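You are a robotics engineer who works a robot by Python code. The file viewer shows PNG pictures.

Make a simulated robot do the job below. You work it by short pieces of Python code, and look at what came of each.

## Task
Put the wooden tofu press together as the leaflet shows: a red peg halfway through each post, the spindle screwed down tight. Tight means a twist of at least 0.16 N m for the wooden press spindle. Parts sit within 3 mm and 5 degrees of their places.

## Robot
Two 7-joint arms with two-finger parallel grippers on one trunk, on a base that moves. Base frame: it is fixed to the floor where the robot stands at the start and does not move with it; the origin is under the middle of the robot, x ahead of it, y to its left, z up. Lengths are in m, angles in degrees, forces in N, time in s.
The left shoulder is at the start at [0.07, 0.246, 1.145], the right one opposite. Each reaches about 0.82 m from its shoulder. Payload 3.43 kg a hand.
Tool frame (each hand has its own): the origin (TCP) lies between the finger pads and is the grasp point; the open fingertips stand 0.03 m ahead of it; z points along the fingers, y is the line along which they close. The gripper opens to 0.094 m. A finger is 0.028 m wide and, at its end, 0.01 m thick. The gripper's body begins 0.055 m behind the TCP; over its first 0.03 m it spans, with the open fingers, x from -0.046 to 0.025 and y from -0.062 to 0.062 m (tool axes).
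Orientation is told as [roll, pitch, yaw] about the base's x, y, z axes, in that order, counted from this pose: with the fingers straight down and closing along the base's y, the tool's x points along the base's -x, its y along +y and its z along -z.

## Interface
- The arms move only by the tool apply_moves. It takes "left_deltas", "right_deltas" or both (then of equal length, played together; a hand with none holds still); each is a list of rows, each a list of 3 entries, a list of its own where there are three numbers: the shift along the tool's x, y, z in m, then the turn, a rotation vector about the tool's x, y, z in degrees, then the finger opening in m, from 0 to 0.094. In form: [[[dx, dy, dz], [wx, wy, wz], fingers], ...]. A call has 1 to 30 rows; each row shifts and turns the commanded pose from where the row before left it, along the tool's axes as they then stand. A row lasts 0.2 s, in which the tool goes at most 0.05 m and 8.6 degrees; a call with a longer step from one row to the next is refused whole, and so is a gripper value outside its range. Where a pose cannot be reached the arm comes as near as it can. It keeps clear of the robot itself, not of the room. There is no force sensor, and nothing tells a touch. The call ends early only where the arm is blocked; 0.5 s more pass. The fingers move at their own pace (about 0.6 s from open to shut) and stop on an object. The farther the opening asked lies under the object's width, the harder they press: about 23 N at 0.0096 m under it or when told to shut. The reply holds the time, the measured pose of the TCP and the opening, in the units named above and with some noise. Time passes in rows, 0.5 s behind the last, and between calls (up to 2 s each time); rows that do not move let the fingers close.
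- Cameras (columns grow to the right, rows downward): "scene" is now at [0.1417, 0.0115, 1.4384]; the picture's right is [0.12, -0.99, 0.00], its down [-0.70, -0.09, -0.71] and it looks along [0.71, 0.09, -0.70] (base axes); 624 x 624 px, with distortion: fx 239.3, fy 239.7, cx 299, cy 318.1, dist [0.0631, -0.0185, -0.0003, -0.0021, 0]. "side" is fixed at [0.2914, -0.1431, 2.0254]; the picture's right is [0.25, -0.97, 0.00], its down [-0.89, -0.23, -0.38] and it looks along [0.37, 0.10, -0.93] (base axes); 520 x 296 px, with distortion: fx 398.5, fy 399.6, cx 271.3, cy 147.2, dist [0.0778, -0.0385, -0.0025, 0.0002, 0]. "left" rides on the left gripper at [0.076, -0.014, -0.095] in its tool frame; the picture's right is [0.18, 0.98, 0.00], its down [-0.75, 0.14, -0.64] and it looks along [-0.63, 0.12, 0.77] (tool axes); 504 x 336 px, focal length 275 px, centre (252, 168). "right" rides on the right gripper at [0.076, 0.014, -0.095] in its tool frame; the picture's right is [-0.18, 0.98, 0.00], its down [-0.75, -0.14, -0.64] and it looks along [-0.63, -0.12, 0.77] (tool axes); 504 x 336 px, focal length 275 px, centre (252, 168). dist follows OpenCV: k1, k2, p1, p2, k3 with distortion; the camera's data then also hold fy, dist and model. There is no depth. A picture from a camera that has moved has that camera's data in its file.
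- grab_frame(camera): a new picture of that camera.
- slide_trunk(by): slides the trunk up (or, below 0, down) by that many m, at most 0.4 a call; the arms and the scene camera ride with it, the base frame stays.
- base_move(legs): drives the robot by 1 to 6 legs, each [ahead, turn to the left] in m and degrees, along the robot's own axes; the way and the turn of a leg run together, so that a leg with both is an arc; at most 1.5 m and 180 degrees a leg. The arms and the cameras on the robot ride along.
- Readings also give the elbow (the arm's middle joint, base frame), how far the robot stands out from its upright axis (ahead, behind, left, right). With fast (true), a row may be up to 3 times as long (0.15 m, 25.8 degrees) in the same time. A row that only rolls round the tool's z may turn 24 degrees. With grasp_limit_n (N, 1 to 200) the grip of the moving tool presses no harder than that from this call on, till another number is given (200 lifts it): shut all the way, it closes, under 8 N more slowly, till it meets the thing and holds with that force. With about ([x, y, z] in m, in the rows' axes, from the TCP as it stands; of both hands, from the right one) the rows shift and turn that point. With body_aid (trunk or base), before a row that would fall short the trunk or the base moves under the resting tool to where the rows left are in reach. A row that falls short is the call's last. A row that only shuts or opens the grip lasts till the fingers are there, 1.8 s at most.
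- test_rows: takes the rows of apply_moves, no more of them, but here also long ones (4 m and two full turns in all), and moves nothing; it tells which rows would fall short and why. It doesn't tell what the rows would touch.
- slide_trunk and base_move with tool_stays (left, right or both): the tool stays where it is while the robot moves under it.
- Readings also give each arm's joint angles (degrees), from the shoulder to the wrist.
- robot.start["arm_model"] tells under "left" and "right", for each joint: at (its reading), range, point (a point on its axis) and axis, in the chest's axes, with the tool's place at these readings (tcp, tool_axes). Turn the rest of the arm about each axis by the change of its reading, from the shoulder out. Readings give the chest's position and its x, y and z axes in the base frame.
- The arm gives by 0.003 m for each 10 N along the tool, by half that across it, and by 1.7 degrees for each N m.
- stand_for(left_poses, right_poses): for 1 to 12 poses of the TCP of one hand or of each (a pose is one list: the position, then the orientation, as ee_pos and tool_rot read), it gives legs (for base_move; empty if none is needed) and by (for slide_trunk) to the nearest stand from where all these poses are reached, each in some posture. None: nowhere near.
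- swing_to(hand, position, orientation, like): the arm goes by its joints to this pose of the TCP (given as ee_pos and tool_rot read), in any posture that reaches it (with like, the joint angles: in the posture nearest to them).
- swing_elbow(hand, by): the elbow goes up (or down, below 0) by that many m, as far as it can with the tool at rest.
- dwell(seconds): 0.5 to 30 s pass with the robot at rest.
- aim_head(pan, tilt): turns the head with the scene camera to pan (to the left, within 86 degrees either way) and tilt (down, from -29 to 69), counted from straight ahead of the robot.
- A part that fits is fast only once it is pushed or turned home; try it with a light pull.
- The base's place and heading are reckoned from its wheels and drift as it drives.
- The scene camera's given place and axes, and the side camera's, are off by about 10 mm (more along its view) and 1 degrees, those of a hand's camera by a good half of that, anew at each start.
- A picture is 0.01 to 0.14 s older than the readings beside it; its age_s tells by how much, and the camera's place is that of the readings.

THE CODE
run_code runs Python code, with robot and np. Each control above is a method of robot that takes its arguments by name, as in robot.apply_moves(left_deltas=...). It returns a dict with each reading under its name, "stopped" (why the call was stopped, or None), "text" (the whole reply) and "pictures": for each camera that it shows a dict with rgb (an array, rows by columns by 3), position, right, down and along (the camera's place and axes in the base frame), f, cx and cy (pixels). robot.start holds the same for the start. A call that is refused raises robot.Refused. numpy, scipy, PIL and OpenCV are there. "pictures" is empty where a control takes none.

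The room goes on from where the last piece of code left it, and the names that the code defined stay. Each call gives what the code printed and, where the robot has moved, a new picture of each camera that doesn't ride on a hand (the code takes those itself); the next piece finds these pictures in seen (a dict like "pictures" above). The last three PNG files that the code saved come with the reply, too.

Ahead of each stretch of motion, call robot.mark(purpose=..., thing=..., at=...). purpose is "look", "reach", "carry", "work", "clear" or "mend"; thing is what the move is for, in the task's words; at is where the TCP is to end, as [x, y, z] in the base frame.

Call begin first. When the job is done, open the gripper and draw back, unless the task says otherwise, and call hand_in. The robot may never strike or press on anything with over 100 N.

Request:
begin()

```text
The code runs in /workdir/runs/start0.
clock: 0.0
left_ee_pos: [0.3619, 0.222, 1.119]
left_tool_rot: [0.0, 0.0, 0.1]
left_opening: 0.094
left_joint angles: [141.7, 64.1, 66.5, 126.7, 80.6, 119.3, -160.7]
left_elbow: [0.172, 0.496, 1.2563]
right_ee_pos: [0.4462, -0.5317, 1.1457]
right_tool_rot: [0.0, -0.1, 0.0]
right_opening: 0.0941
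right_joint angles: [159.2, 11.7, -37.3, 82.3, 29.7, -88.4, -13.8]
right_elbow: [0.1905, -0.3212, 1.3966]
trunk travel left (down, up): [-0.725, 0.115]
robot x, y, heading: [-0.0011, 0.0018, 0.1]
stands out: [0.496, 0.272, 0.566, 0.594]
chest position: [0.0006, -0.0, 1.1443]
chest axes: [[1.0, 0.0, -0.0001], [0.0, 1.0, 0.0], [0.0001, 0.0, 1.0]]
head pan, tilt: [7.2, 44.7]
at 0 s; pictures: scene, side
```

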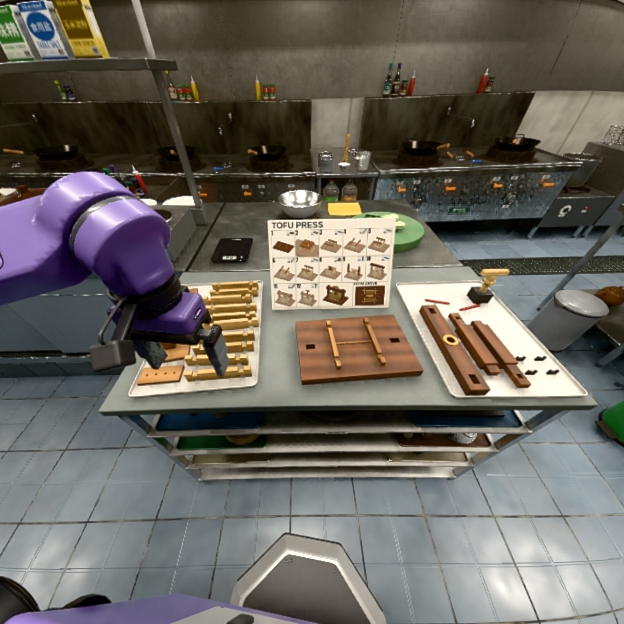

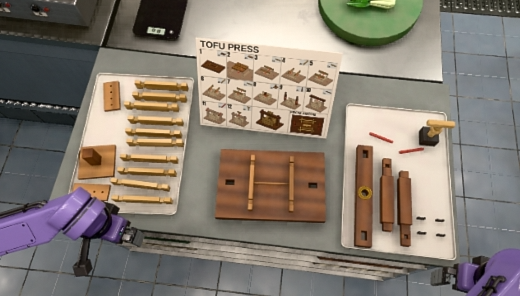

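```python
import numpy as np, cv2
from PIL import Image
print(robot.start.keys())
print(robot.start['text'])
for k,v in robot.start['pictures'].items():
    print(k, {a:(b if a!='rgb' else b.shape) for a,b in v.items()})
print(robot.start['arm_model'])
def crop(pic, box, s, name):
    im = pic['rgb'] if isinstance(pic, dict) else pic
    x0,y0,x1,y1 = box
    c = Image.fromarray(np.asarray(im).astype(np.uint8)).crop(box).resize(((x1-x0)*s,(y1-y0)*s), Image.LANCZOS)
    c.save(name)
P=robot.start['pictures']
crop(P['scene'],(255,210,405,320),8,'a.png')
crop(P['side'],(190,30,350,145),8,'b.png')
crop(P['side'],(60,60,470,270),3,'c.png')
```

```text
dict_keys(['stopped', 'text', 'clock', 'left_ee_pos', 'left_tool_rot', 'left_opening', 'left_joint angles', 'left_elbow', 'right_ee_pos', 'right_tool_rot', 'right_opening', 'right_joint angles', 'right_elbow', 'trunk travel left (down, up)', 'robot x, y, heading', 'stands out', 'chest position', 'chest axes', 'head pan, tilt', 'pictures', 'arm_model'])
clock: 0.0
left_ee_pos: [0.3619, 0.222, 1.119]
left_tool_rot: [0.0, 0.0, 0.1]
left_opening: 0.094
left_joint angles: [141.7, 64.1, 66.5, 126.7, 80.6, 119.3, -160.7]
left_elbow: [0.172, 0.496, 1.2563]
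right_ee_pos: [0.4462, -0.5317, 1.1457]
right_tool_rot: [0.0, -0.1, 0.0]
right_opening: 0.0941
right_joint angles: [159.2, 11.7, -37.3, 82.3, 29.7, -88.4, -13.8]
right_elbow: [0.1905, -0.3212, 1.3966]
trunk travel left (down, up): [-0.725, 0.115]
robot x, y, heading: [-0.0011, 0.0018, 0.1]
stands out: [0.496, 0.272, 0.566, 0.594]
chest position: [0.0006, -0.0, 1.1443]
chest axes: [[1.0, 0.0, -0.0001], [0.0, 1.0, 0.0], [0.0001, 0.0, 1.0]]
head pan, tilt: [7.2, 44.7]
scene {'position': array([0.1417, 0.0115, 1.4384]), 'right': array([ 0.1246, -0.9922,  0.    ]), 'down': array([-0.6977, -0.0876, -0.711 ]), 'along': array([ 0.7055,  0.0886, -0.7032]), 'f': 239.3, 'cx': 299.0, 'cy': 318.1, 'fy': 239.7, 'dist': array([ 0.0631, -0.0185, -0.0003, -0.0021,  0.    ]), 'model': 'radial', 'age_s': 0.039, 'rgb': (624, 624, 3)}
right {'position': array([ 0.3712, -0.5187,  1.2409]), 'right': array([ 0.1843,  0.9828, -0.0011]), 'down': array([ 0.7538, -0.1407,  0.6417]), 'along': array([ 0.6306, -0.1191, -0.7669]), 'f': 274.8, 'cx': 252.0, 'cy': 168.0, 'age_s': 0.043, 'rgb': (336, 504, 3)}
left {'position': array([0.2839, 0.209 , 1.2148]), 'right': array([-0.1839,  0.9829, -0.0013]), 'down': array([0.7538, 0.1419, 0.6417]), 'along': array([ 0.6309,  0.117 , -0.767 ]), 'f': 274.8, 'cx': 252.0, 'cy': 168.0, 'age_s': 0.026, 'rgb': (336, 504, 3)}
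side {'position': array([ 0.2914, -0.1431,  2.0254]), 'right': array([ 0.2538, -0.9673,  0.    ]), 'down': array([-0.8949, -0.2348, -0.3795]), 'along': array([ 0.3671,  0.0963, -0.9252]), 'f': 398.5, 'cx': 271.3, 'cy': 147.2, 'fy': 399.6, 'dist': array([ 0.0778, -0.0385, -0.0025,  0.0002,  0.    ]), 'model': 'radial', 'age_s': 0.065, 'rgb': (296, 520, 3)}
{'left': {'at': [141.69, 64.13, 66.54, 126.66, 80.65, 119.33, -160.72], 'range': [[-66.0, 170.0], [-23.0, 147.0], [-147.0, 147.0], [2.0, 144.0], [-164.0, 164.0], [-164.0, 164.0], [-172.0, 172.0]], 'point': [[0.0699, 0.1771, 0.0001], [0.0699, 0.2463, 0.0001], [0.0934, 0.3245, 0.0298], [0.1726, 0.495, 0.1111], [0.2471, 0.4174, 0.1389], [0.3608, 0.2222, 0.1656], [0.3608, 0.2222, 0.1106]], 'axis': [[0.0, -1.0, 0.0], [-0.7847, 0.0, 0.6199], [-0.2705, -0.8998, -0.3424], [0.4978, 0.1737, -0.8497], [-0.4996, 0.8583, -0.1172], [0.2858, 0.8174, 0.5002], [-0.0001, 0.0, 1.0]], 'slides': [False, False, False, False, False, False, False], 'tcp': [0.3608, 0.2222, -0.0244], 'tool_axes': [[-1.0, 0.0, -0.0001], [0.0, 1.0, 0.0], [0.0001, 0.0, -1.0]]}, 'right': {'at': [159.22, 11.73, -37.29, 82.29, 29.72, -88.36, -13.8], 'range': [[-66.0, 170.0], [-23.0, 147.0], [-147.0, 147.0], [2.0, 144.0], [-164.0, 164.0], [-164.0, 164.0], [-172.0, 172.0]], 'point': [[0.0699, -0.177, 0.0001], [0.0699, -0.2462, 0.0001], [0.1, -0.2639, 0.0796], [0.1912, -0.3227, 0.2534], [0.2779, -0.3921, 0.2528], [0.4463, -0.532, 0.1912], [0.4463, -0.5321, 0.1362]], 'axis': [[0.0, -1.0, 0.0], [0.935, 0.0, -0.3547], [0.3473, -0.2033, 0.9154], [0.6238, 0.779, -0.0637], [0.7404, -0.615, -0.2711], [-0.2062, -0.8411, -0.5], [0.0005, -0.0004, -1.0]], 'slides': [False, False, False, False, False, False, False], 'tcp': [0.4464, -0.5321, 0.0012], 'tool_axes': [[-1.0, -0.0001, -0.0005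], [-0.0001, 1.0, -0.0004], [0.0005, -0.0004, -1.0]]}}
at 0 s; pictures: a.png, b.png, c.png
```

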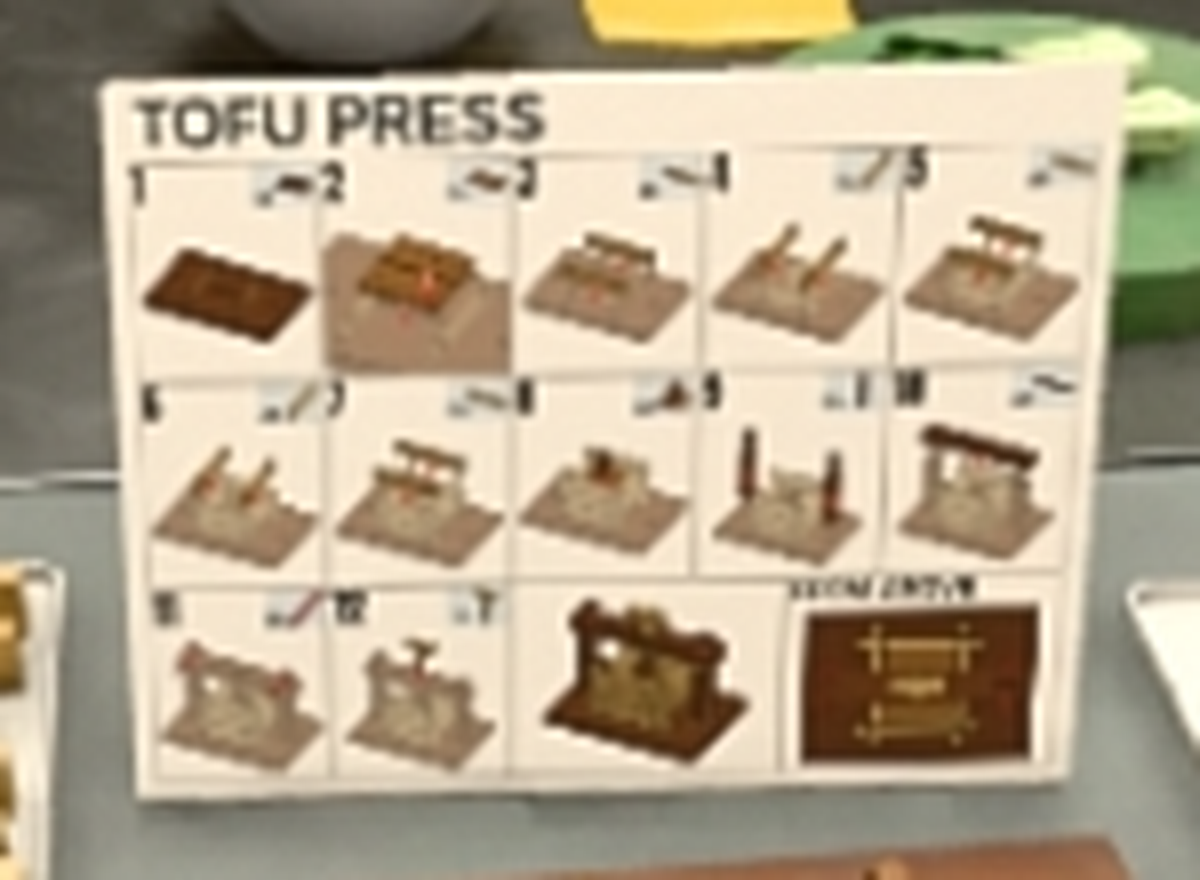

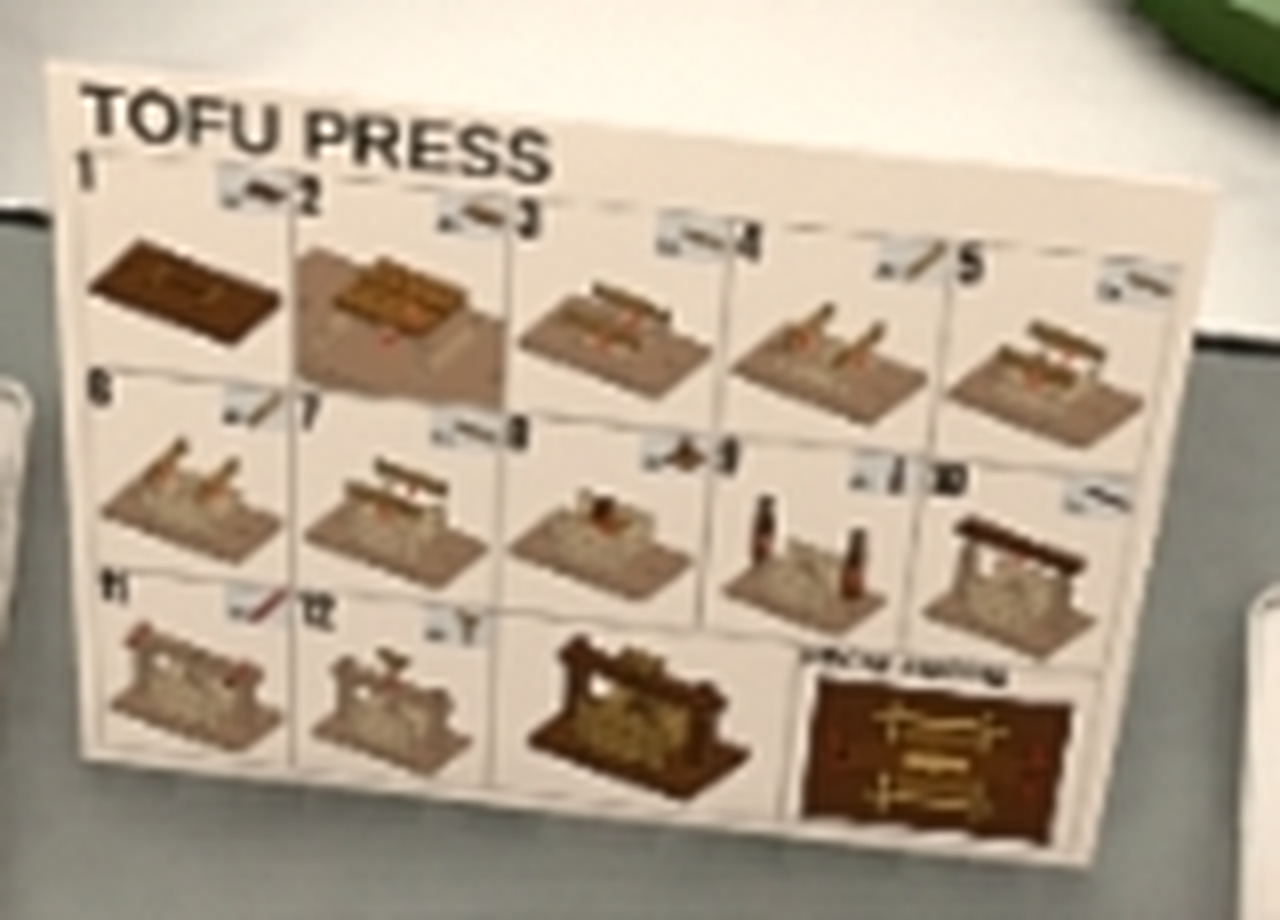

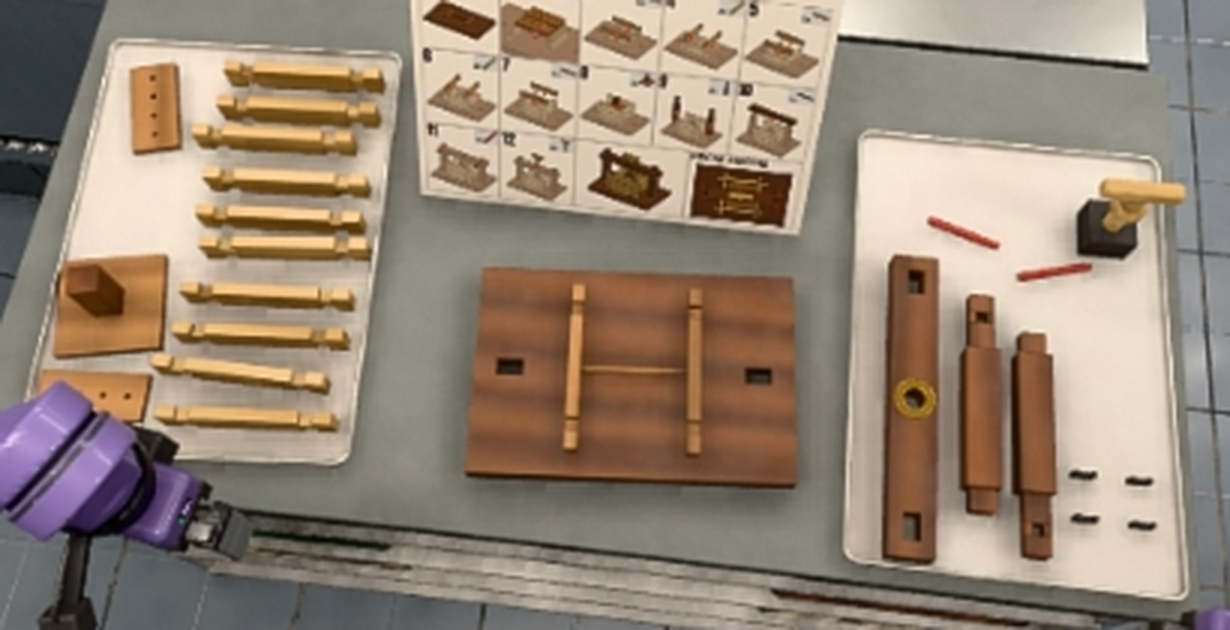

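```python
for c in ['left','right']:
    r=robot.grab_frame(camera=c)
    p=r['pictures'][c]
    print(r['text'])
    crop(p,(0,0,504,336),2,c+'.png')
crop(P['scene'],(100,240,600,420),3,'c.png')
```

```text
taken
taken
at 0 s; pictures: left.png, right.png, c.png
```

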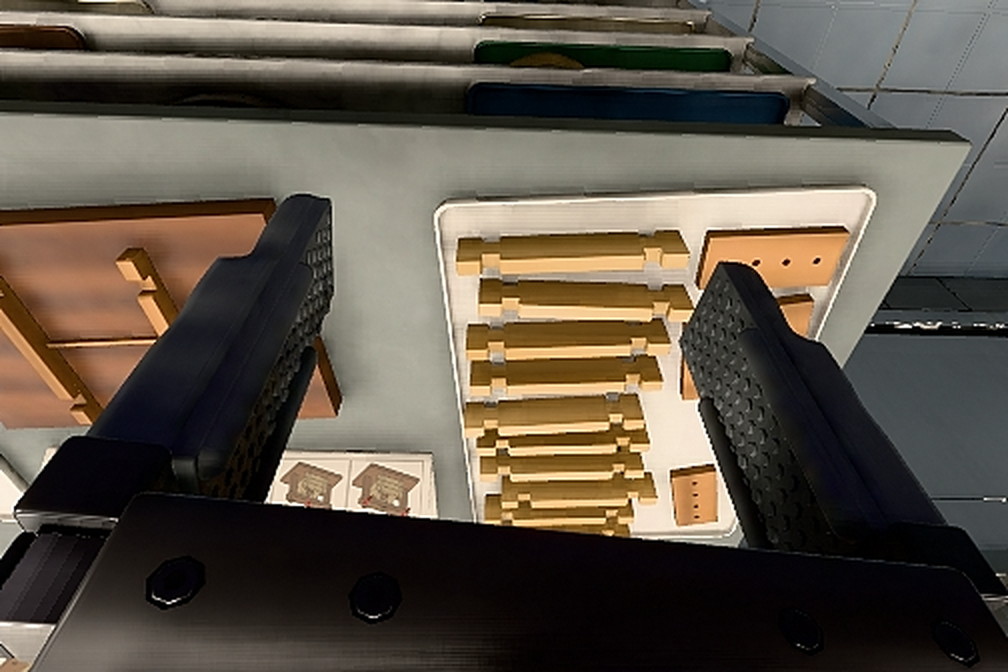

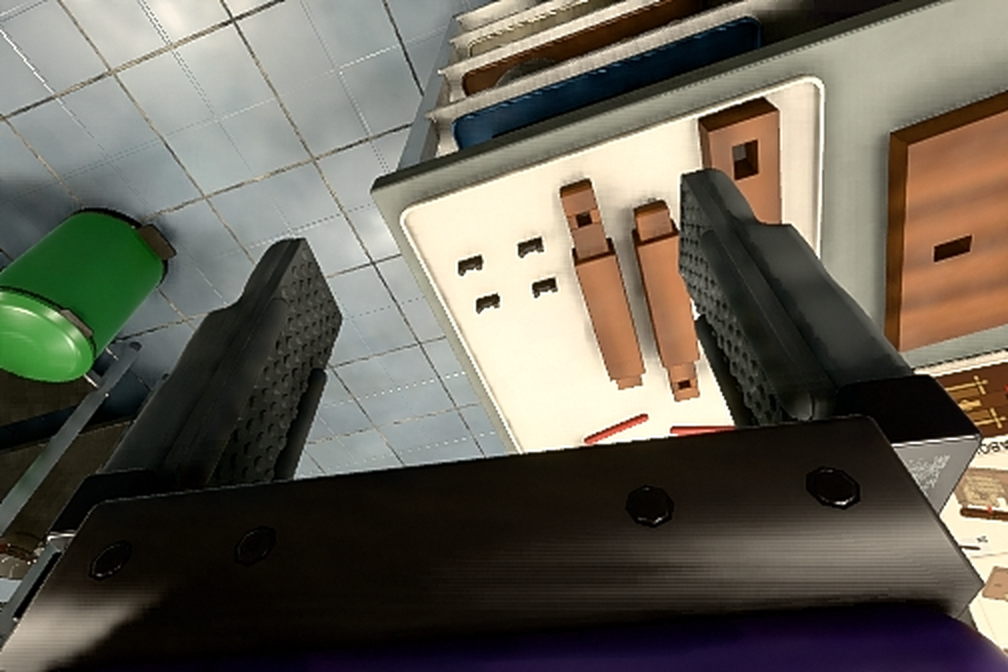

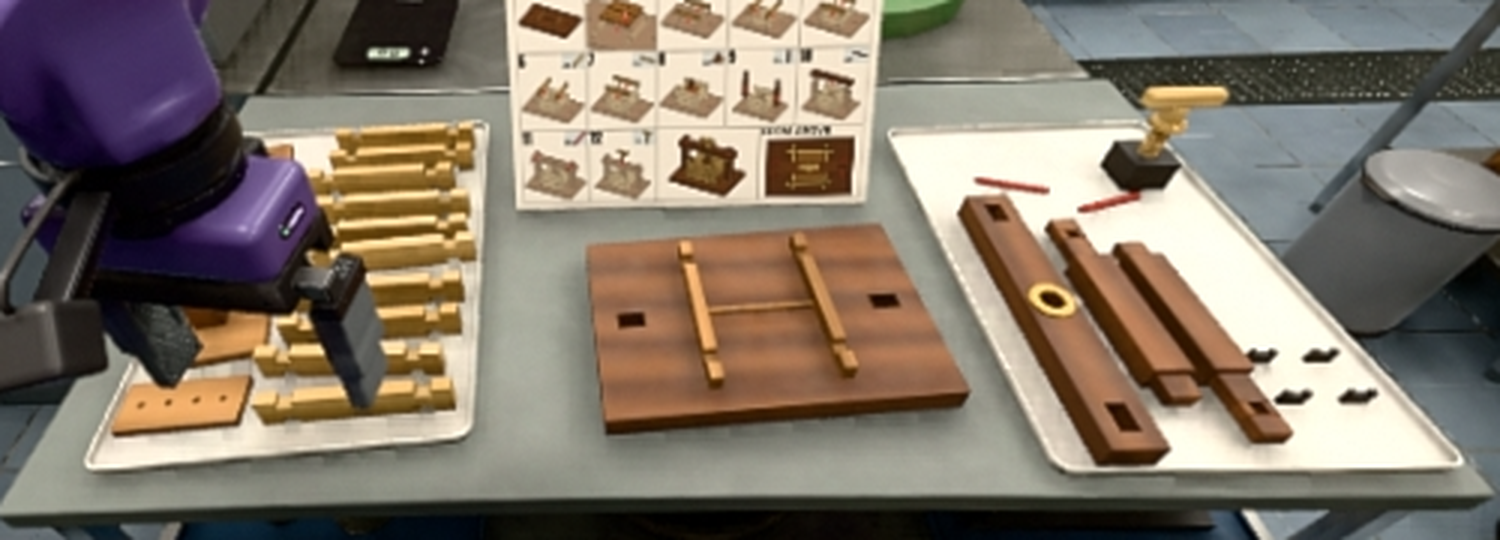

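```python
from scipy.spatial.transform import Rotation as Rot
from scipy.optimize import least_squares
import pickle, os
def avg(cam,n=8):
    ps=[robot.grab_frame(camera=cam)['pictures'][cam] for i in range(n)]
    p=dict(ps[0]); 
    p['rgb']=np.clip(np.mean([q['rgb'].astype(float) for q in ps],0)+.5,0,255).astype(np.uint8)
    for k in ['position','right','down','along']:
        p[k]=np.mean([q[k] for q in ps],0)
    return p,ps
S0={}
for c in ['scene','side','left','right']:
    S0[c],ps=avg(c,8)
    print(c,np.std([q['rgb'].astype(float) for q in ps],0).mean(), np.std([q['position'] for q in ps],0), np.std([q['along'] for q in ps],0), ps[0]['position'], ps[0]['right'],ps[0]['down'],ps[0]['along'])
def camR(p):
    R=np.array([p['right'],p['down'],p['along']],float)
    u,s,vt=np.linalg.svd(R); return u@vt
def camK(p):
    return np.array([[p['f'],0,p['cx']],[0,p.get('fy',p['f']),p['cy']],[0,0,1.]]), np.array(p.get('dist',np.zeros(5)),float)
def proj(p,X):
    X=np.atleast_2d(np.asarray(X,float))
    Y=(X-p['position'])@camR(p).T
    x=Y[:,0]/Y[:,2]; y=Y[:,1]/Y[:,2]
    K,d=camK(p); r2=x*x+y*y
    k=1+d[0]*r2+d[1]*r2**2+d[4]*r2**3
    xd=x*k+2*d[2]*x*y+d[3]*(r2+2*x*x); yd=y*k+d[2]*(r2+2*y*y)+2*d[3]*x*y
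    return np.c_[K[0,0]*xd+K[0,2],K[1,1]*yd+K[1,2]]
def ray(p,uv):
    K,d=camK(p)
    n=cv2.undistortPoints(np.array(uv,float).reshape(-1,1,2),K,d).reshape(-1,2)
    v=np.c_[n,np.ones(len(n))]@camR(p)
    return v/np.linalg.norm(v,axis=1)[:,None]
def onz(p,uv,z):
    v=ray(p,uv); t=(z-p['position'][2])/v[:,2]
    return p['position']+v*t[:,None]
def tri(obs):
    A=np.zeros((3,3)); b=np.zeros(3)
    for p,uv in obs:
        v=ray(p,[uv])[0]; M=np.eye(3)-np.outer(v,v); A+=M; b+=M@p['position']
    X=np.linalg.solve(A,b)
    return X,[np.round(proj(p,X)[0]-uv,1) for p,uv in obs]
from PIL import ImageDraw
def zoom(pic,box,s,name=None,grid=10,pts=None,lines=None,rot=False):
    im=pic['rgb'] if isinstance(pic,dict) else pic
    x0,y0,x1,y1=box
    c=Image.fromarray(im).crop(box).resize(((x1-x0)*s,(y1-y0)*s),Image.BICUBIC)
    d=ImageDraw.Draw(c)
    f=lambda q:((q[0]-x0+.5)*s,(q[1]-y0+.5)*s)
    if grid:
        for x in range((x0//grid+1)*grid,x1,grid):
            X=(x-x0+.5)*s; d.line([(X,0),(X,6)],fill=(0,255,255)); d.text((X+2,6),str(x),fill=(0,255,255))
        for y in range((y0//grid+1)*grid,y1,grid):
            Y=(y-y0+.5)*s; d.line([(0,Y),(6,Y)],fill=(0,255,255)); d.text((8,Y-4),str(y),fill=(0,255,255))
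    if pts is not None:
        for q in pts:
            X,Y=f(q); d.line([(X-4,Y),(X+4,Y)],fill=(0,255,0)); d.line([(X,Y-4),(X,Y+4)],fill=(0,255,0))
    if lines is not None:
        for a,b in lines:
            d.line([f(a),f(b)],fill=(0,255,0))
    if rot: c=c.rotate(180)
    if name: c.save(name)
    return c
zoom(S0['side'],(65,65,205,225),7,'a.png')
zoom(S0['side'],(205,135,345,235),9,'b.png')
zoom(S0['side'],(335,95,465,265),7,'c.png')
```

```text
scene 0.7172926027962523 [2.77555756e-17 1.73472348e-18 0.00000000e+00] [1.11022302e-16 0.00000000e+00 1.11022302e-16] [0.1417 0.0115 1.4384] [ 0.1246 -0.9922  0.    ] [-0.6977 -0.0876 -0.711 ] [ 0.7055  0.0886 -0.7032]
side 0.6898628732581861 [5.55111512e-17 0.00000000e+00 0.00000000e+00] [0.00000000e+00 0.00000000e+00 1.11022302e-16] [ 0.2914 -0.1431  2.0254] [ 0.2538 -0.9673  0.    ] [-0.8949 -0.2348 -0.3795] [ 0.3671  0.0963 -0.9252]
left 3.1193097592833663 [0.00000000e+00 2.77555756e-17 0.00000000e+00] [0.00000000e+00 0.00000000e+00 1.11022302e-16] [0.2839 0.209  1.2148] [-0.1839  0.9829 -0.0013] [0.7538 0.1419 0.6417] [ 0.6309  0.117  -0.767 ]
right 2.5595609903779497 [0. 0. 0.] [1.11022302e-16 0.00000000e+00 1.11022302e-16] [ 0.3712 -0.5187  1.2409] [ 0.1843  0.9828 -0.0011] [ 0.7538 -0.1407  0.6417] [ 0.6306 -0.1191 -0.7669]
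at 0 s; pictures: a.png, b.png, c.png
```

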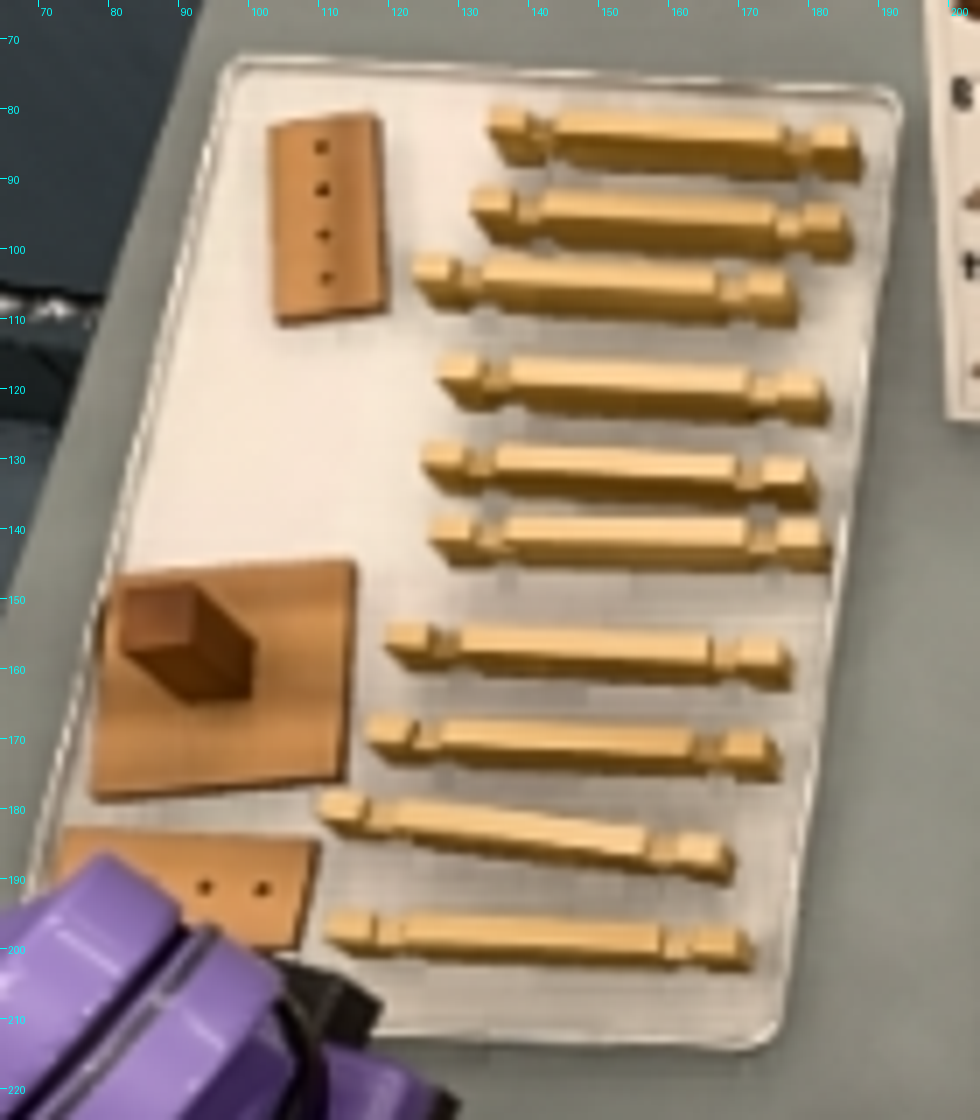

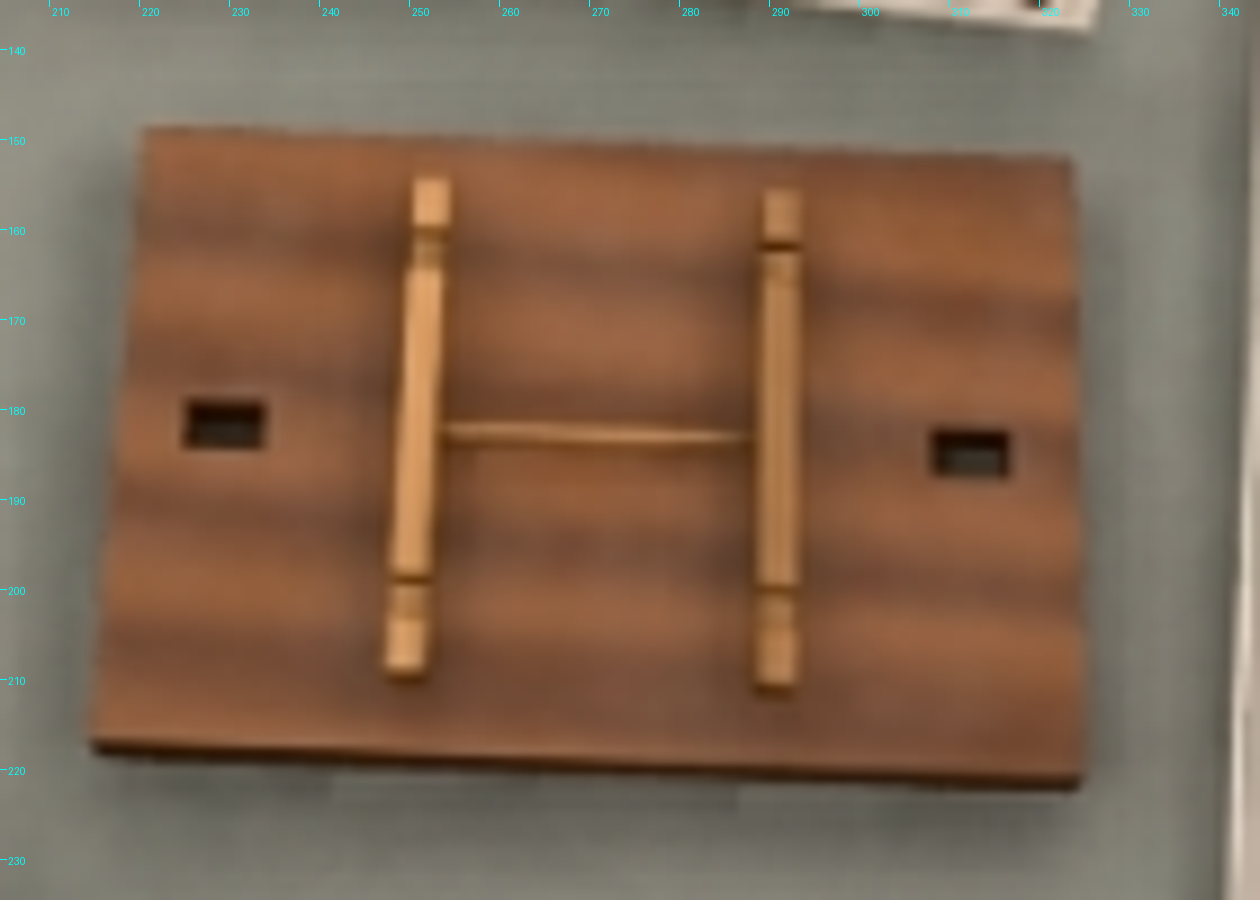

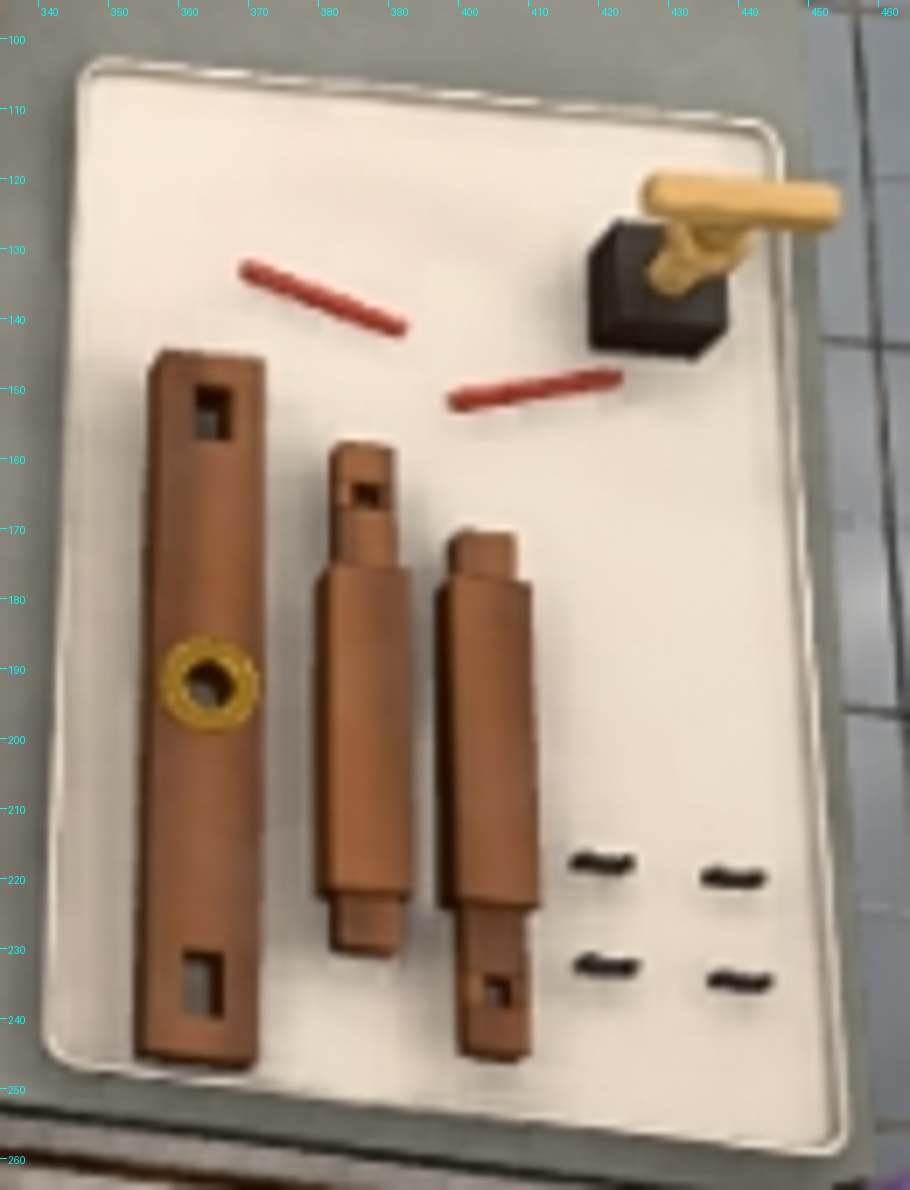

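```python
zoom(S0['scene'],(285,305,435,395),9,'a.png')
zoom(S0['scene'],(390,260,595,405),7,'b.png')
zoom(S0['scene'],(120,270,275,405),8,'c.png')
```

```text
at 0 s; pictures: a.png, b.png, c.png
```

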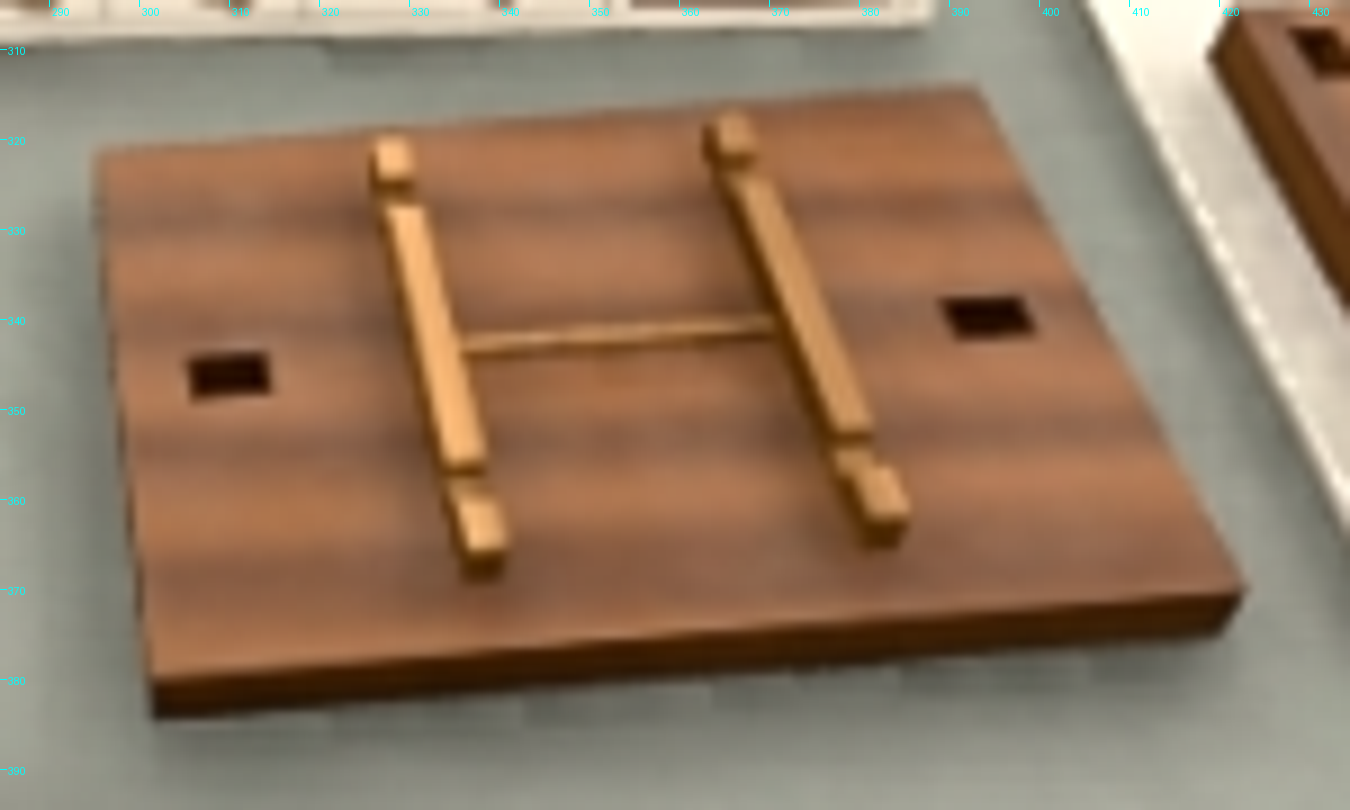

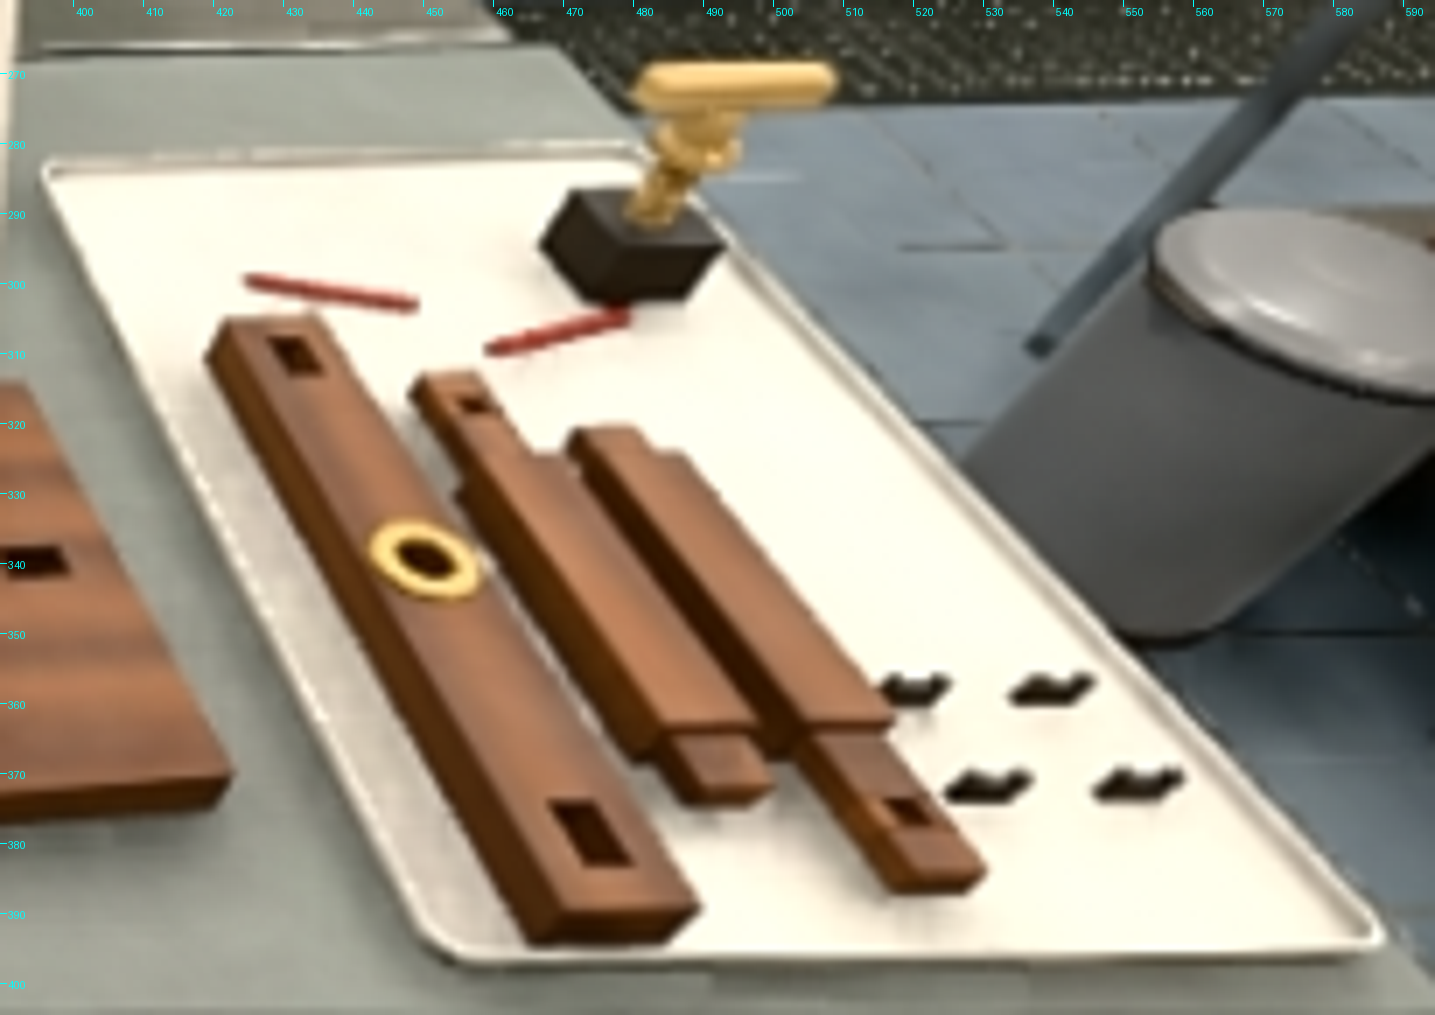

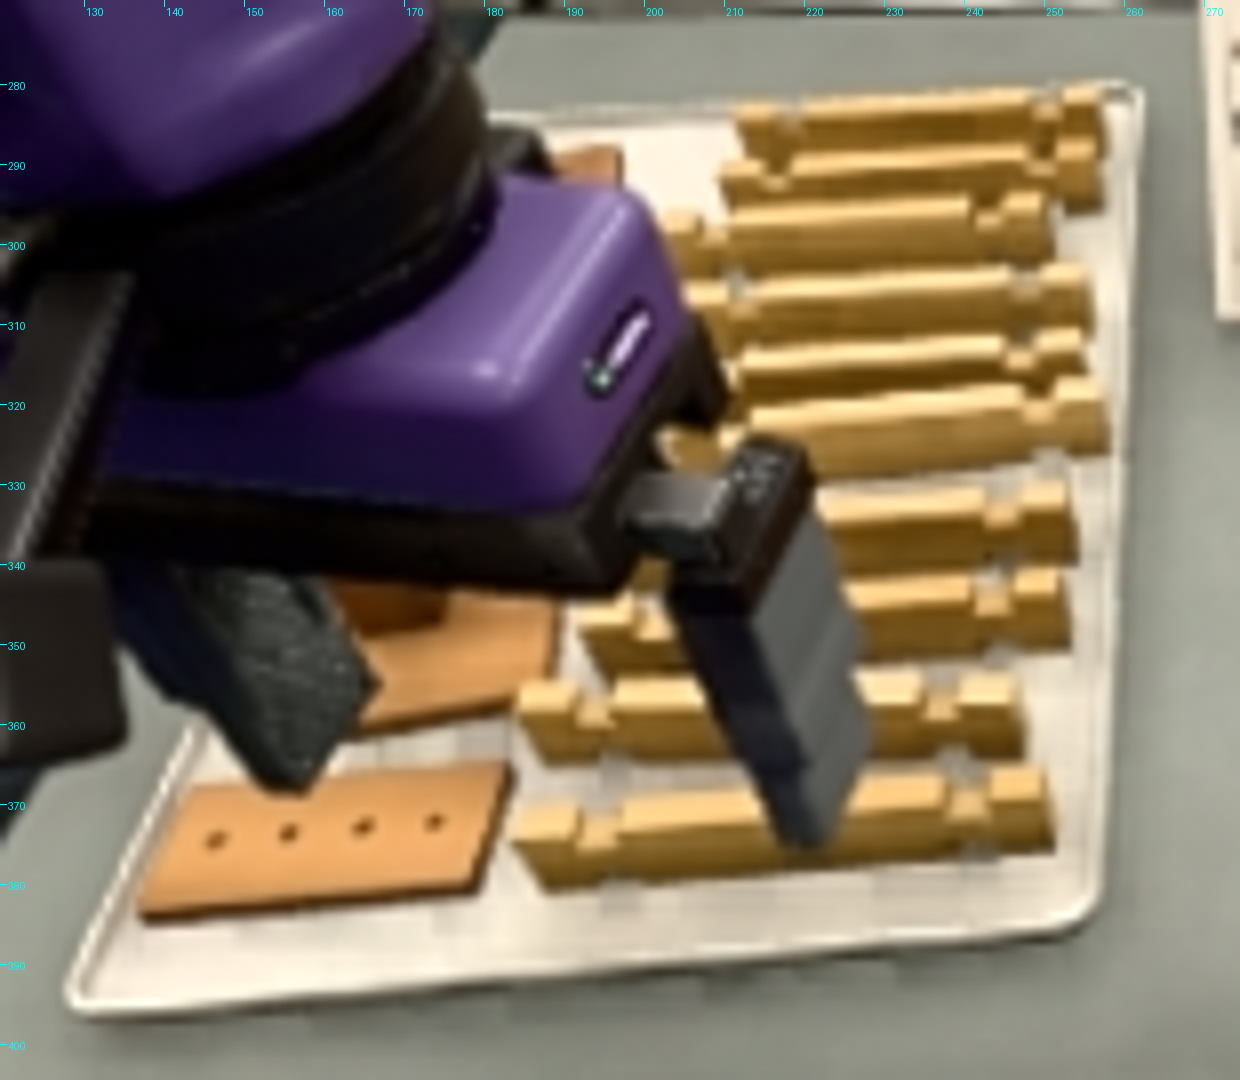

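```python
zoom(S0['left'],(210,80,445,280),6,'a.png')
zoom(S0['right'],(190,30,504,235),5,'b.png')
zoom(S0['left'],(0,85,225,275),6,'c.png')
```

```text
at 0 s; pictures: a.png, b.png, c.png
```

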